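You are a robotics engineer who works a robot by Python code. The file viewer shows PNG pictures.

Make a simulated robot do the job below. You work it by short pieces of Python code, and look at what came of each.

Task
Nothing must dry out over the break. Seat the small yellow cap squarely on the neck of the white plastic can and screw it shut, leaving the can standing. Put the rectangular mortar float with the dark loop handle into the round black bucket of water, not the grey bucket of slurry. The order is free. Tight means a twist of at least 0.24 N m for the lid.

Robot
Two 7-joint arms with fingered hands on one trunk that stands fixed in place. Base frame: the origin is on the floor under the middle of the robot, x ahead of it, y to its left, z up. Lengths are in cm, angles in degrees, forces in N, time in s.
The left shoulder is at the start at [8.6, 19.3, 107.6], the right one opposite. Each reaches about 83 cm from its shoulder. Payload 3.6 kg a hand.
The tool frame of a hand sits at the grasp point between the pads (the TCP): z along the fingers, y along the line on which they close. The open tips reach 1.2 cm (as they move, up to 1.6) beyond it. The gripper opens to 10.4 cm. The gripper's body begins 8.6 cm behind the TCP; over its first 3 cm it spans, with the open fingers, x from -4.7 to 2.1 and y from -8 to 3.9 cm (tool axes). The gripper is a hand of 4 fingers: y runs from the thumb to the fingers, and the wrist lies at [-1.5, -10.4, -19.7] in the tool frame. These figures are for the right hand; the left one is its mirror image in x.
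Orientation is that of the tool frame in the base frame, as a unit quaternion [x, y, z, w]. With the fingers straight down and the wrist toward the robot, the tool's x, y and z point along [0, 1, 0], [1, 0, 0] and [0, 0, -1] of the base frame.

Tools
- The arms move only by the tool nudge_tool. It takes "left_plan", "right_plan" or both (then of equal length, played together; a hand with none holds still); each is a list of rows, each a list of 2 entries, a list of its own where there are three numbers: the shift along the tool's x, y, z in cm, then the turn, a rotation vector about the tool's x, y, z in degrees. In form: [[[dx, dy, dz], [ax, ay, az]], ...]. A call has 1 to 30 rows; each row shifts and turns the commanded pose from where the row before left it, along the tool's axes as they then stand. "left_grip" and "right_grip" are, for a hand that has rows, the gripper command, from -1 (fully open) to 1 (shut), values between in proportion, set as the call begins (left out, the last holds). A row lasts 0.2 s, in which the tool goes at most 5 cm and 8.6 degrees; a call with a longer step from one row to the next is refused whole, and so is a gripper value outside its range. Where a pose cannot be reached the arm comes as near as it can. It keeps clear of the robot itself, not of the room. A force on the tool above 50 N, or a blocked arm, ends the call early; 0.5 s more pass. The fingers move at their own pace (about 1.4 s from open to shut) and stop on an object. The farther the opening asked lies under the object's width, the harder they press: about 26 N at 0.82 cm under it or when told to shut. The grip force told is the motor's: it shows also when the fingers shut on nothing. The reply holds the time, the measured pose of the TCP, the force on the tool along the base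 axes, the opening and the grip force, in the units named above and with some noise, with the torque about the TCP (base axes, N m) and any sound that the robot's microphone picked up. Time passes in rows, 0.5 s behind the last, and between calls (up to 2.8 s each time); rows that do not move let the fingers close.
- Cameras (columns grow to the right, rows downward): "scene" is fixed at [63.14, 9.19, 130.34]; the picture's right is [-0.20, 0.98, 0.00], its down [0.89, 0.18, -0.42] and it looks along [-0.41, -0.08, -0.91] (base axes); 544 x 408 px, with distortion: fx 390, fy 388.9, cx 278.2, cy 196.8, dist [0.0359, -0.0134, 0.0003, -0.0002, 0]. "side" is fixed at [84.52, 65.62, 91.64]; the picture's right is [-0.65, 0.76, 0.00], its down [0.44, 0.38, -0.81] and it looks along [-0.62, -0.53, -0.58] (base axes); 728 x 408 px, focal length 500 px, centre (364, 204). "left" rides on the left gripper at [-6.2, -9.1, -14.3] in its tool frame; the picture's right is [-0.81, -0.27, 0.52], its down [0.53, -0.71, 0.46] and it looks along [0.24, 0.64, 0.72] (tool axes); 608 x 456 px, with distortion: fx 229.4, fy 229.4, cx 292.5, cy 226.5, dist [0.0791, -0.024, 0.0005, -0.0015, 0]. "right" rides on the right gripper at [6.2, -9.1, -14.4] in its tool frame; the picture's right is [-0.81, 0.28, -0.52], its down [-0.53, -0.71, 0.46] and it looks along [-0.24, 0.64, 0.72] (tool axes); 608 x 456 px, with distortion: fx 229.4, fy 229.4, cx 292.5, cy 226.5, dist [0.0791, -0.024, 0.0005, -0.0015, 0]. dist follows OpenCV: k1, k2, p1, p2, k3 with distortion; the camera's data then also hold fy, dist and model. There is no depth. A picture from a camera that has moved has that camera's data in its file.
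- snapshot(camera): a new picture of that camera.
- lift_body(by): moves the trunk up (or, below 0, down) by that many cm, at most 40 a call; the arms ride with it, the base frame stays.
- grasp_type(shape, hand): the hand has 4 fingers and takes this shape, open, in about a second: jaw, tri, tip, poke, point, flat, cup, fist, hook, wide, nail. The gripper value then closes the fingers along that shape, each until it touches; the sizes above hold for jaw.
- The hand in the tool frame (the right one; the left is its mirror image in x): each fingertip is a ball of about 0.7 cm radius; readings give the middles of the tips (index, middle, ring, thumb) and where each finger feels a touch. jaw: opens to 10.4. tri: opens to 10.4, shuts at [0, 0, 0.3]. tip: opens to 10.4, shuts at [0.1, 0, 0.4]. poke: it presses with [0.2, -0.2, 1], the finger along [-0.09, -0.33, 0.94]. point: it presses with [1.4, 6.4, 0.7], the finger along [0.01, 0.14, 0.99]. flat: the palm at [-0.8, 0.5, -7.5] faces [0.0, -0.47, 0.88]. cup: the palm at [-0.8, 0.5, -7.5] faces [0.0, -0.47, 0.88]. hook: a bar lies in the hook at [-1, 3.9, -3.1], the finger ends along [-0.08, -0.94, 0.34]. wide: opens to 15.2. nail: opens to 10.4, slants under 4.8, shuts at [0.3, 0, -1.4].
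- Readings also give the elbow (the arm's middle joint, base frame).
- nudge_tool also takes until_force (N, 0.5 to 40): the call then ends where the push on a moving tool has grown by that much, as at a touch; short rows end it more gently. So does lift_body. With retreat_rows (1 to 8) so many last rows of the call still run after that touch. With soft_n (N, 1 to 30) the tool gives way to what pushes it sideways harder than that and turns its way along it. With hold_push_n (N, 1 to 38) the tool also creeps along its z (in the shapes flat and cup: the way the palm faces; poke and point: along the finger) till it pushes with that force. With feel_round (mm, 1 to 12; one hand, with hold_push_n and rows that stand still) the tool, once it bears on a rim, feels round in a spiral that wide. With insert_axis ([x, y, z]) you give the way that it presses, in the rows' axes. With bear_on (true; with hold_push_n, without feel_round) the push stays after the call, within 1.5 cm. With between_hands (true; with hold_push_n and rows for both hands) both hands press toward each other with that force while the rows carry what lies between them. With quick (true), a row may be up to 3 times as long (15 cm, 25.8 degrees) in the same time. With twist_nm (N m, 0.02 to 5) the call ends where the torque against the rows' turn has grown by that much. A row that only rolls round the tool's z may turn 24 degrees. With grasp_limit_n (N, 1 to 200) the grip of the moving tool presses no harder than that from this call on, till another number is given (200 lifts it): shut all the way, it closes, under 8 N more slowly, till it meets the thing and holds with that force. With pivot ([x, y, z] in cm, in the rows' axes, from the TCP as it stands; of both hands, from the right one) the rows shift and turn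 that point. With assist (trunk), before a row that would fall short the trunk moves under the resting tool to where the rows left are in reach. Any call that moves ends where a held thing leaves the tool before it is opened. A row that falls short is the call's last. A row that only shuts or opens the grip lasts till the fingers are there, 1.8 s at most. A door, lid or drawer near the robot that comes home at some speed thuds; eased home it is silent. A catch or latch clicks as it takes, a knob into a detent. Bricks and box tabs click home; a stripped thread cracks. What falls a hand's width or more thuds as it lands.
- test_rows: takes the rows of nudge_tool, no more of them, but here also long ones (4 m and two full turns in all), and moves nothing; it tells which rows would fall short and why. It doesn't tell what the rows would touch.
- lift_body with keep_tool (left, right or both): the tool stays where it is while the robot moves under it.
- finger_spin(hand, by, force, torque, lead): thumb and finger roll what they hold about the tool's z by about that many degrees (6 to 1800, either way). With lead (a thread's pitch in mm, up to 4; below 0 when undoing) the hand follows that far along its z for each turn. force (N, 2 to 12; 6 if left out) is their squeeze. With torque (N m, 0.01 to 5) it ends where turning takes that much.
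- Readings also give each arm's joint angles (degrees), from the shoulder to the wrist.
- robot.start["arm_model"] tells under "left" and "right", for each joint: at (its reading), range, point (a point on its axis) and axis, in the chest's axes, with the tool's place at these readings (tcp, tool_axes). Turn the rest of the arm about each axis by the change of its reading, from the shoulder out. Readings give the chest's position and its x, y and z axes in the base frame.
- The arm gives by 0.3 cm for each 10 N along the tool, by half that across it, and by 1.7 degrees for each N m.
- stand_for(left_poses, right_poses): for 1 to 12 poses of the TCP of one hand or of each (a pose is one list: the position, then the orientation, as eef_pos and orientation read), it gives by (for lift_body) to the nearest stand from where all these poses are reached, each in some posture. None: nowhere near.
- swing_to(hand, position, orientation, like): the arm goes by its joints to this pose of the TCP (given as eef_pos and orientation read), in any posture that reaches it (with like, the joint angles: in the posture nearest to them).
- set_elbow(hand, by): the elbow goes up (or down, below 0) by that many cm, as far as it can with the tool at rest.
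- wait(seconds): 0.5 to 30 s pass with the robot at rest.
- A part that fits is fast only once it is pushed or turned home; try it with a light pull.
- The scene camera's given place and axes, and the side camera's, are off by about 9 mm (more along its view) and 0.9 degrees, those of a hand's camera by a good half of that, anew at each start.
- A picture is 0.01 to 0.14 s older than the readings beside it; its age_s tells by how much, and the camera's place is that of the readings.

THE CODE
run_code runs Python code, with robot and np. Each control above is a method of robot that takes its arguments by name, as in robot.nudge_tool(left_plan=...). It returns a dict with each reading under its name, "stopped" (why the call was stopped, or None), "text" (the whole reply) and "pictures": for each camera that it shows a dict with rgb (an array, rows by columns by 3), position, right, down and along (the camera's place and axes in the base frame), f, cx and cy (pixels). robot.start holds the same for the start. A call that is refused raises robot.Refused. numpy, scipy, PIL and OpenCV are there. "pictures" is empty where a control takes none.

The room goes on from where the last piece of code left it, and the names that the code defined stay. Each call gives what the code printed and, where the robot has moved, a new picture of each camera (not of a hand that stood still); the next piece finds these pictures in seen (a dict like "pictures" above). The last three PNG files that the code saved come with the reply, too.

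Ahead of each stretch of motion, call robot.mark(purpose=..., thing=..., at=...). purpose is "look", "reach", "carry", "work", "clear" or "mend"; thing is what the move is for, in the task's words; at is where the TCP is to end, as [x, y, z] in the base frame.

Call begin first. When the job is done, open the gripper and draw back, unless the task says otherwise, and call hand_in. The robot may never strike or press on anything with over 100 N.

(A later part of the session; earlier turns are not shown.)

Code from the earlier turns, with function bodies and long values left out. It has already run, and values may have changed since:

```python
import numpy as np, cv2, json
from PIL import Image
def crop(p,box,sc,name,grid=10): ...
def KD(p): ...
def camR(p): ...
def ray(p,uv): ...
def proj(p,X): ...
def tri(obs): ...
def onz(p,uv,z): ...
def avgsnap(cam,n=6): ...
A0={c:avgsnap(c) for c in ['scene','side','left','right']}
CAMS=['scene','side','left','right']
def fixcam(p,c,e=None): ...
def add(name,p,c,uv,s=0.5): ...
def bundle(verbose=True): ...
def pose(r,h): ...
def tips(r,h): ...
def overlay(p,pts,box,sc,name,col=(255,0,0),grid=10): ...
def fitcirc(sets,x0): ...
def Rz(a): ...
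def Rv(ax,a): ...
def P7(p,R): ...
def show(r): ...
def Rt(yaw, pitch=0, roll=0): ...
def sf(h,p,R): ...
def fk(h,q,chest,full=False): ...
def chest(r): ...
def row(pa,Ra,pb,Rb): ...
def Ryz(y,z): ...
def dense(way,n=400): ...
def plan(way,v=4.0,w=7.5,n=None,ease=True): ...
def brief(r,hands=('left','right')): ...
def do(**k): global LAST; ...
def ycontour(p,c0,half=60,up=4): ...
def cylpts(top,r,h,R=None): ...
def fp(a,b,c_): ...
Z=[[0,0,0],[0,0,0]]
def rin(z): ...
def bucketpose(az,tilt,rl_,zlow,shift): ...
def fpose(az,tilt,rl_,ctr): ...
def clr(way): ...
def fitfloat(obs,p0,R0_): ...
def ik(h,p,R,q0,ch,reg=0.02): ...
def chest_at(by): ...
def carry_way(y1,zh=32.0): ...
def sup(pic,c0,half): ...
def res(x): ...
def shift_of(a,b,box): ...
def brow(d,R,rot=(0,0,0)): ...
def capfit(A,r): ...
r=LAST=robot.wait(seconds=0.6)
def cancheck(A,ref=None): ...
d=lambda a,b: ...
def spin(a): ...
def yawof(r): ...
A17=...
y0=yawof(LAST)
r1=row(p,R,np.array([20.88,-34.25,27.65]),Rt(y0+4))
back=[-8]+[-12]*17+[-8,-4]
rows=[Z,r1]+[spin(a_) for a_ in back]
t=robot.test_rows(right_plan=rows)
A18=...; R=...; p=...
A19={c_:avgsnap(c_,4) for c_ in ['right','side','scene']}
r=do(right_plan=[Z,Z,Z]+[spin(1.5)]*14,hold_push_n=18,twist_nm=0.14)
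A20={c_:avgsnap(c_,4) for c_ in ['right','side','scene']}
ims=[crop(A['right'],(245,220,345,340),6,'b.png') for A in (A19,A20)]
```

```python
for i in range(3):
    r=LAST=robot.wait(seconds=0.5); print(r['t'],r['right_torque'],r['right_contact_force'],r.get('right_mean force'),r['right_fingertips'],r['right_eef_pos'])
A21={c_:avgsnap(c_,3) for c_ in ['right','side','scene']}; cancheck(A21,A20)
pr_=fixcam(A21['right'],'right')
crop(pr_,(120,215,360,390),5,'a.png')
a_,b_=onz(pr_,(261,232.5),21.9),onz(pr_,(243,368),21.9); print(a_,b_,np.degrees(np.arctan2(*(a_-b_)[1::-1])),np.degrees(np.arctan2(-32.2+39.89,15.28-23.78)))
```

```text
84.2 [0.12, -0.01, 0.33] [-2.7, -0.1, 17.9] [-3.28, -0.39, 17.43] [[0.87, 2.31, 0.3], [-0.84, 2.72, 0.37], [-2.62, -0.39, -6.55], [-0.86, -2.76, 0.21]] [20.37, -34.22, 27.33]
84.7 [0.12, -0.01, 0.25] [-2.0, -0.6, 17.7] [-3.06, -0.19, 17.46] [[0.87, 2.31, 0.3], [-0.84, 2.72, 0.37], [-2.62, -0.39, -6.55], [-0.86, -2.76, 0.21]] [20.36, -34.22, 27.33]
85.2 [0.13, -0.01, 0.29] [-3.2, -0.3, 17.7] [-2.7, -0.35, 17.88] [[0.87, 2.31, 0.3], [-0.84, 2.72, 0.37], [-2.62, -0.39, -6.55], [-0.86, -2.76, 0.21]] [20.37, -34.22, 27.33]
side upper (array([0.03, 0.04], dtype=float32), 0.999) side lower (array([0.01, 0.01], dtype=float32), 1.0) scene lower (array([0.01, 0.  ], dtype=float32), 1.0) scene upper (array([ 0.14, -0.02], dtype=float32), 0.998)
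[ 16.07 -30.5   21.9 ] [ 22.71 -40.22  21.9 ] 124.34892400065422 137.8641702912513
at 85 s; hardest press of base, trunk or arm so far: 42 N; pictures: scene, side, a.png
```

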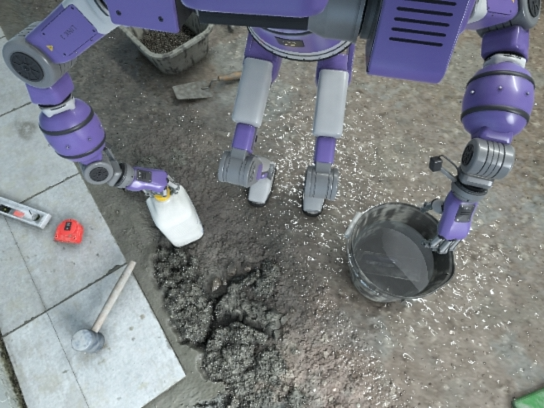

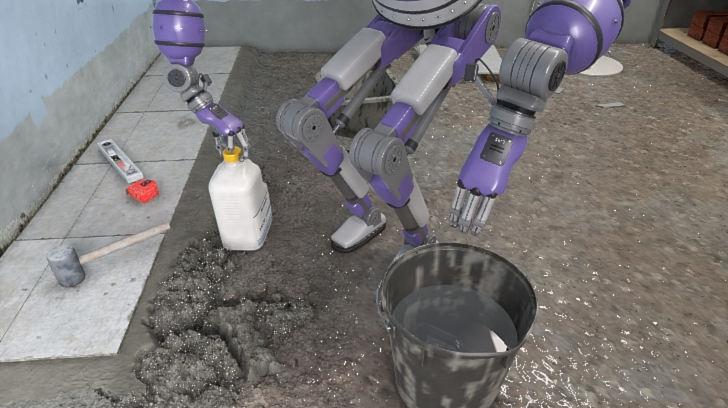

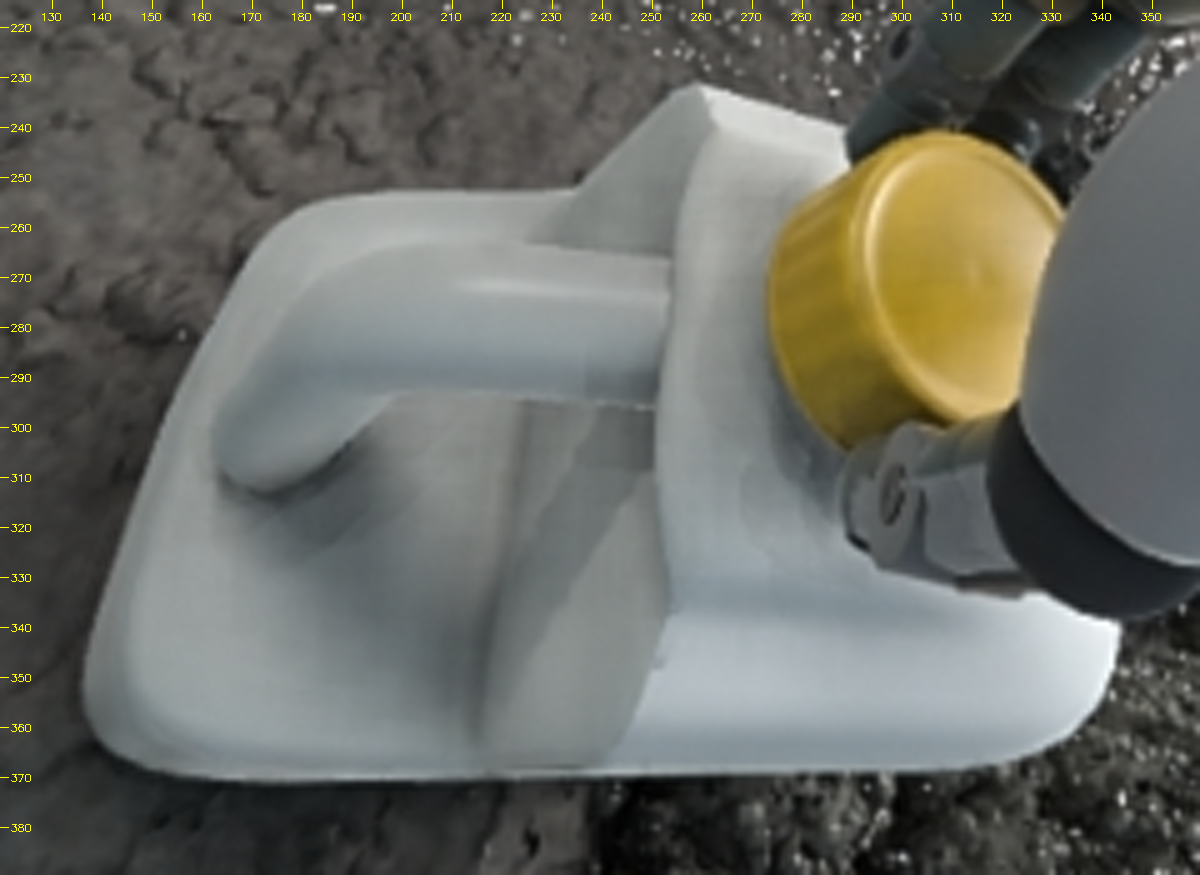

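```python
robot.mark(purpose='work',thing='small yellow cap',at=[20.4,-34.25,27.3])
r=do(right_plan=[spin(1.2)]*7,hold_push_n=20,twist_nm=0.07); show(r); R22=r; print('yaw',yawof(r))
A22={c_:avgsnap(c_,3) for c_ in ['right','side','scene']}; cancheck(A22,A21)
ims=[crop(A['right'],(130,215,360,390),3,'b.png') for A in (A21,A22)]; Image.fromarray(np.hstack(ims)).save('b.png')
```

```text
t: 88.2
left_eef_pos: [25.49, 35.83, 45.93]
left_orientation: [0.616, 0.772, -0.155, -0.014]
left_contact_force: [-1.2, 1.2, -0.4]
left_torque: [0.05, 0.03, 0.0]
left_opening: 6.14
left_finger_force: 0.1
left_shape: jaw
left_fingertips: [[-0.59, 3.73, 0.46], [1.12, 3.67, 0.43], [2.81, 3.77, -0.04], [-0.02, -3.86, 0.3]]
left_joint angles: [-18.7, 36.9, 27.6, 125.6, 46.9, -49.0, 17.3]
left_elbow: [-7.22, 38.95, 77.29]
right_eef_pos: [20.61, -34.13, 27.35]
right_orientation: [-0.09, 0.996, 0.006, -0.002]
right_contact_force: [-0.6, 1.6, 4.1]
right_torque: [-0.02, -0.04, 0.17]
right_opening: 3.5
right_finger_force: 25.9
right_shape: tri
right_fingertips: [[0.87, 2.31, 0.3], [-0.89, 2.67, 0.35], [-2.62, -0.39, -6.55], [-0.86, -2.76, 0.21]]
right_touch: [[0.69, 1.84, 0.25], [-0.91, 2.33, 0.41], -, [-0.91, -2.42, 0.28]]
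right_joint angles: [54.2, 61.9, -85.7, 69.8, -35.4, 36.3, 29.9]
right_elbow: [16.02, -45.63, 74.86]
right joints allow a turn about the tool's z of: [130.0, -180.0]
trunk travel left (down, up): [-15.0, 38.6]
chest position: [10.76, 0.05, 92.87]
chest axes: [[0.739, -0.0002, -0.6737], [0.0, 1.0, -0.0004], [0.6737, 0.0003, 0.739]]
hardest press of base, trunk or arm so far: 42 N
stops so far: 1
stopped in row 7 (right hand): the torque grew by the amount asked; the commanded pose is now the measured one
yaw 100.32558955167171
side upper (array([-0.64,  0.14], dtype=float32), 0.972) side lower (array([-1.38,  0.28], dtype=float32), 0.974) scene lower (array([-0.88,  0.83], dtype=float32), 0.993) scene upper (array([0.97, 1.01], dtype=float32), 0.938)
at 88 s; hardest press of base, trunk or arm so far: 42 N; pictures: scene, right, side, b.png
```

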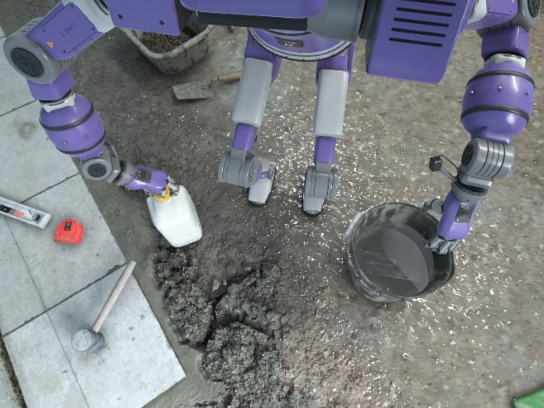

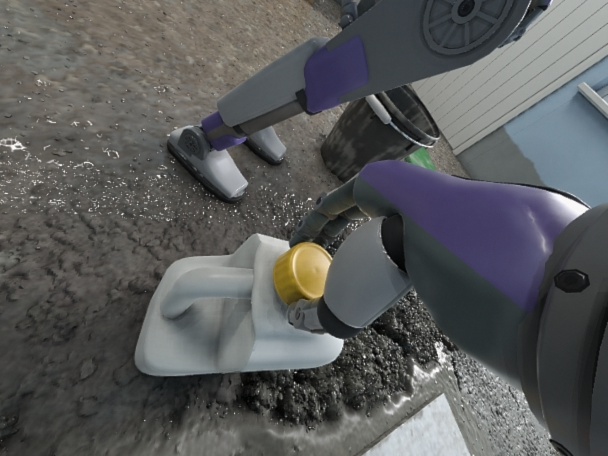

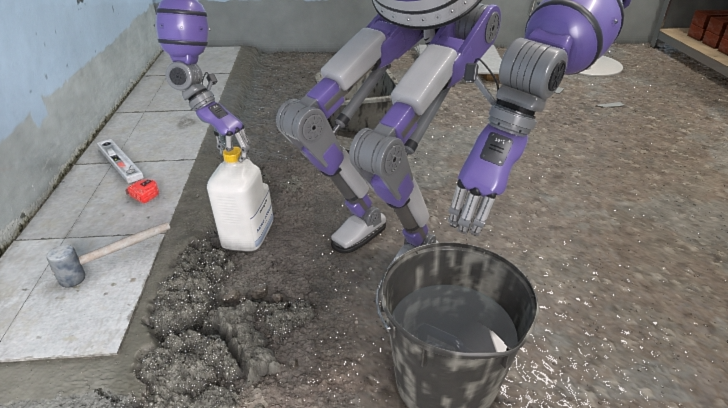

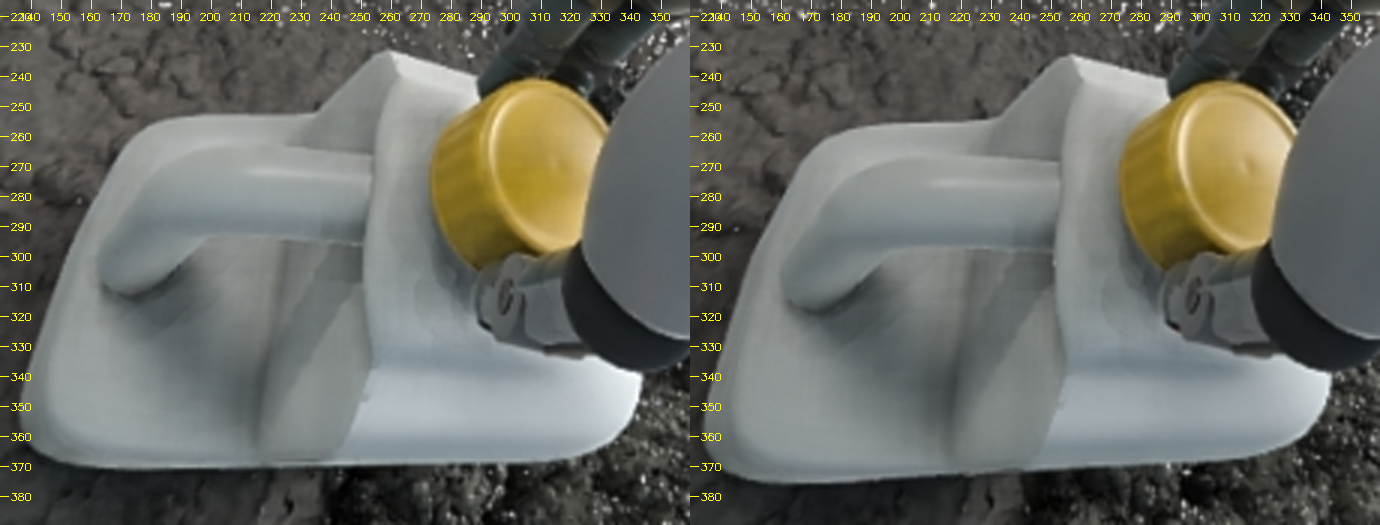

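```python
p,R=pose(LAST,'right')
up=plan([(p,R),(p+[0,0,5],R),(p+[3,-4,16],R)],v=3.2)
t=robot.test_rows(right_plan=up); show(t)
if 'every row' in t['text']:
    robot.mark(purpose='clear',thing='small yellow cap',at=(p+[3,-4,16]).tolist())
    r=do(right_plan=[Z],right_grip=-0.6); brief(r,['right']); print(r.get('right_touch'))
    if r['right_opening']>6 and r['stopped'] is None:
        r=do(right_plan=up,right_grip=-1); show(r)
A23={c_:avgsnap(c_,5) for c_ in CAMS}
ims=[crop(A['side'],(195,130,285,260),6,'a.png') for A in (A0,A23)]; Image.fromarray(np.hstack(ims)).save('a.png')
crop(A23['left'],(230,190,470,430),4,'b.png',grid=0)
crop(A23['right'],(130,200,360,420),4,'c.png',grid=0)
```

```text
every row is in reach
right fingertips at the last pose, as now bent (base frame): [[22.2, -36.1, 42.9], [23.9, -35.4, 42.8], [26.2, -38.2, 49.7], [24.9, -40.8, 42.9]]
t 90.1 stopped None
right [20.62, -34.13, 27.35] [-0.09, 0.996, 0.006, -0.002] F [0.1, -0.9, -0.1] T [0.0, 0.04, -0.01] open 8.31 ff 0.0 q [54.2, 61.9, -85.7, 69.9, -35.4, 36.3, 30.0]
None
t: 91.9
left_eef_pos: [25.49, 35.82, 45.92]
left_orientation: [0.616, 0.772, -0.155, -0.014]
left_contact_force: [0.1, -0.7, 0.0]
left_torque: [0.02, -0.01, -0.01]
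left_opening: 6.14
left_finger_force: 0.1
left_shape: jaw
left_fingertips: [[-0.59, 3.73, 0.46], [1.12, 3.67, 0.43], [2.81, 3.77, -0.04], [-0.02, -3.86, 0.3]]
left_joint angles: [-18.7, 36.9, 27.6, 125.6, 46.9, -49.0, 17.3]
left_elbow: [-7.22, 38.95, 77.29]
right_eef_pos: [23.7, -38.15, 43.07]
right_orientation: [-0.086, 0.996, 0.006, -0.003]
right_contact_force: [0.1, -0.8, -0.8]
right_torque: [-0.02, 0.02, 0.03]
right_opening: 9.9
right_finger_force: 0.1
right_shape: tri
right_fingertips: [[0.9, 5.82, 0.31], [-0.77, 5.94, 0.44], [-2.53, -0.66, -5.57], [-0.07, -5.94, 0.18]]
right_joint angles: [63.2, 88.9, -83.8, 98.7, -43.5, 41.5, 45.6]
right_elbow: [13.91, -50.43, 88.41]
right joints allow a turn about the tool's z of: [40.0, -170.0]
trunk travel left (down, up): [-15.0, 38.7]
chest position: [10.77, 0.01, 92.98]
chest axes: [[0.7389, 0.0, -0.6738], [0.0, 1.0, 0.0], [0.6738, 0.0, 0.7389]]
hardest press of base, trunk or arm so far: 42 N
stops so far: 1
at 92 s; hardest press of base, trunk or arm so far: 42 N; pictures: scene, right, side, a.png, b.png, c.png
```

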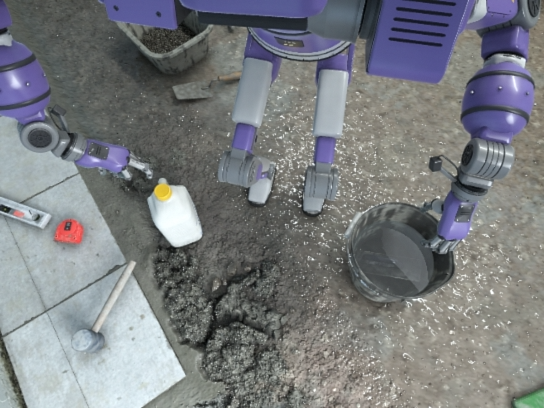

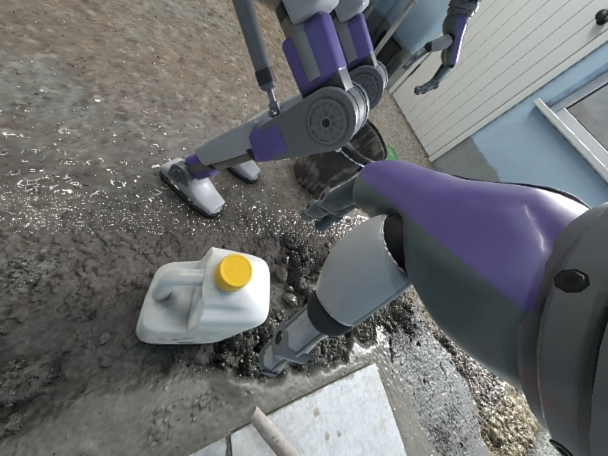

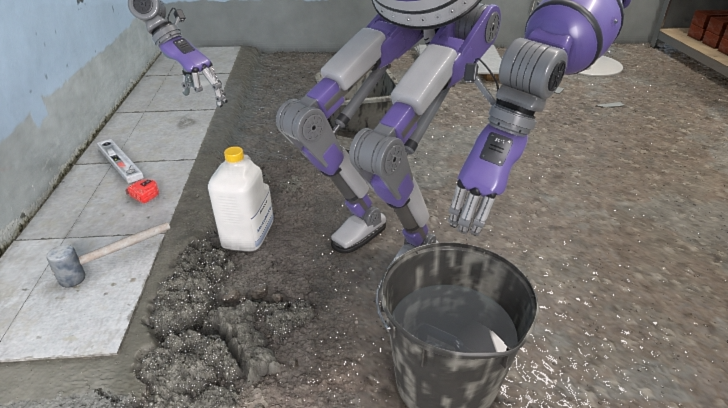

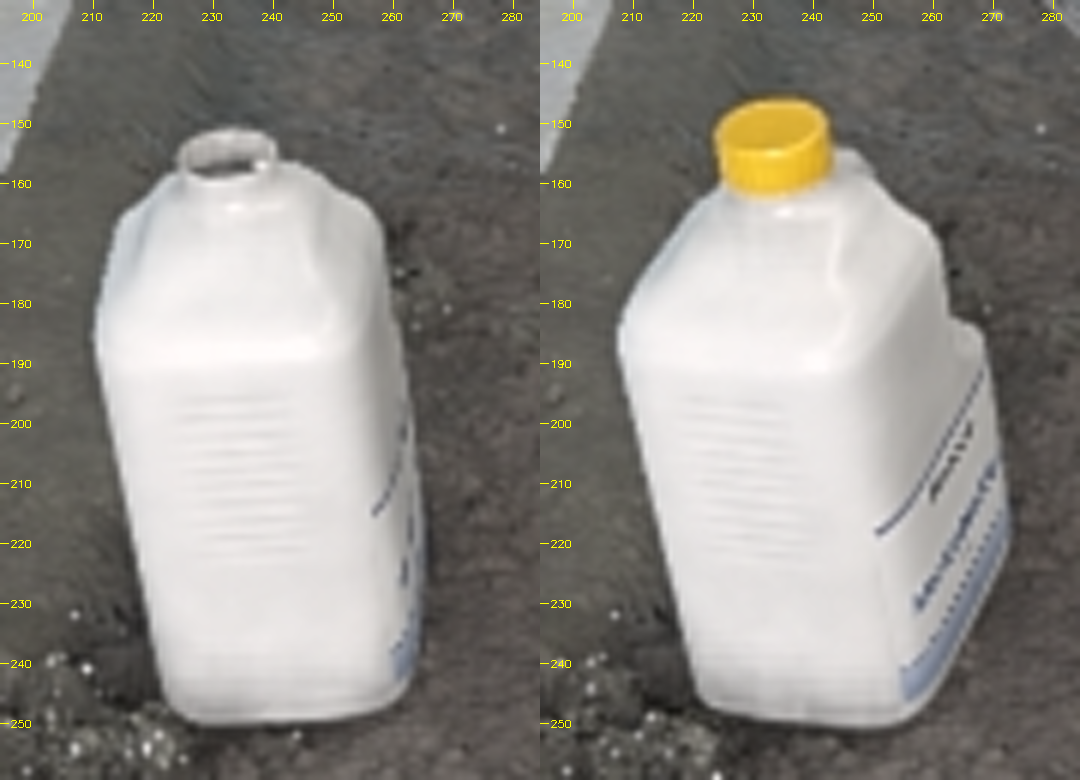

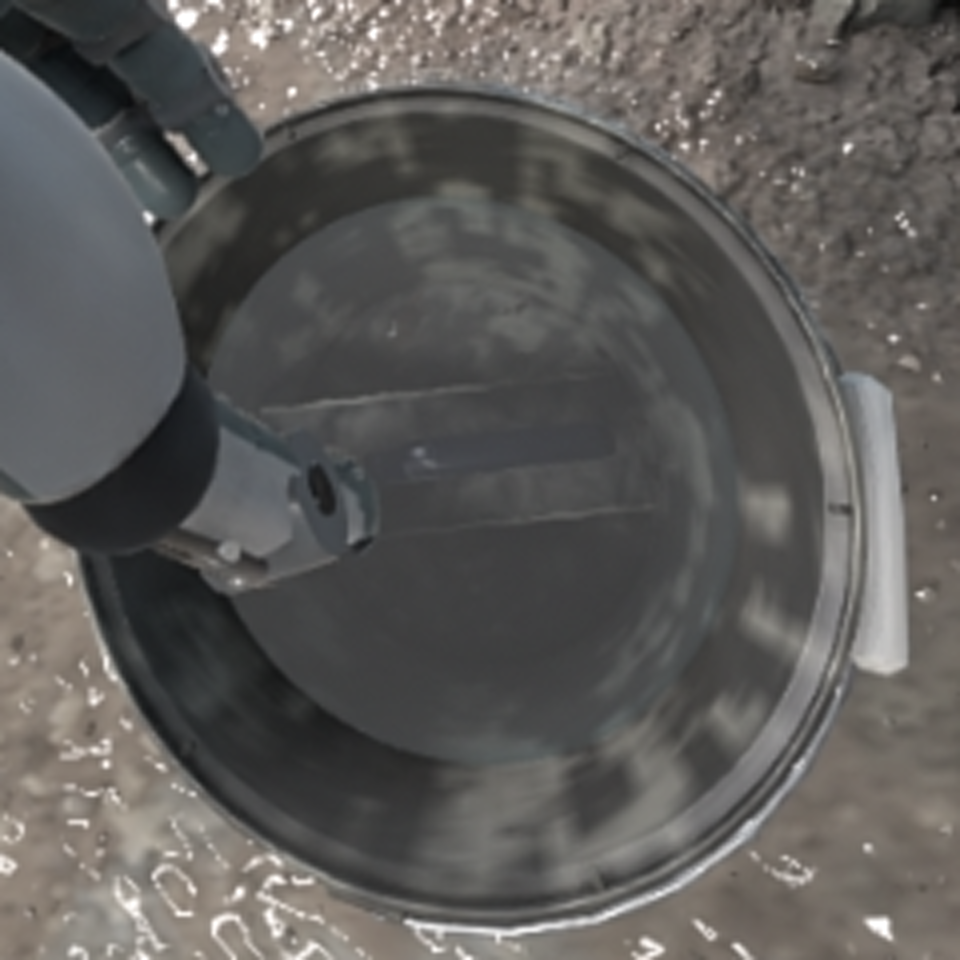

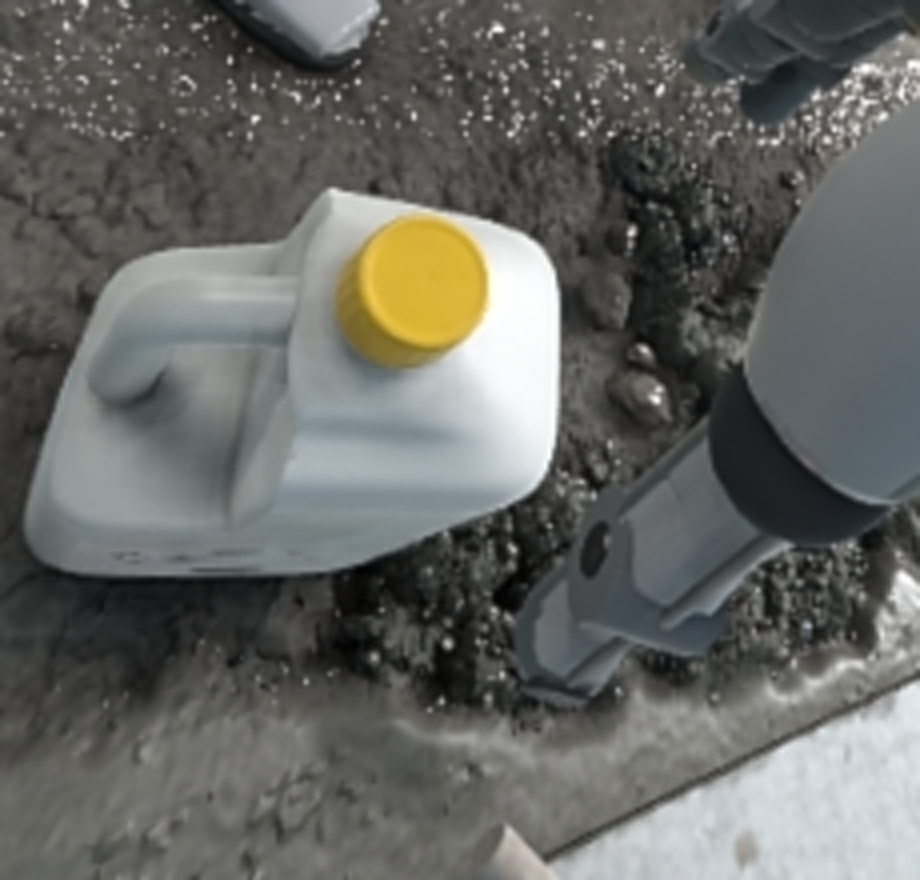

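```python
for nm,box in dict(mallet=(65,255,140,358),tape=(50,214,88,247),level=(0,192,55,232),bucket=(343,235,400,305),trowel=(168,70,232,104)).items():
    try: print(nm,shift_of(A0['scene'],A23['scene'],box))
    except Exception as e: print(nm,'no match')
pr_=fixcam(A23['right'],'right'); a_,b_=onz(pr_,(212.8,247),21.9),onz(pr_,(188,331),21.9)
print('can turned',137.9-np.degrees(np.arctan2(*(a_-b_)[1::-1])))
print('cap top',tri([(pr_,(235.3,269.8)),(fixcam(A23['side'],'side'),(233,150.6))]))
```

```text
mallet (array([ 0.09, -0.03], dtype=float32), 0.983)
tape (array([0.01, 0.04], dtype=float32), 0.992)
level (array([ 0.02, -0.  ], dtype=float32), 0.998)
bucket (array([-0.07,  0.08], dtype=float32), 0.824)
trowel (array([-0.03, -0.04], dtype=float32), 0.811)
can turned 22.447847803031408
cap top (array([ 20.83, -33.81,  28.27]), [[0.3, 0.8], [0.4, -0.2]])
at 92 s; hardest press of base, trunk or arm so far: 42 N; pictures: none, as the robot has not moved
```

Request:
hand_in()

```text
Handed in.
```

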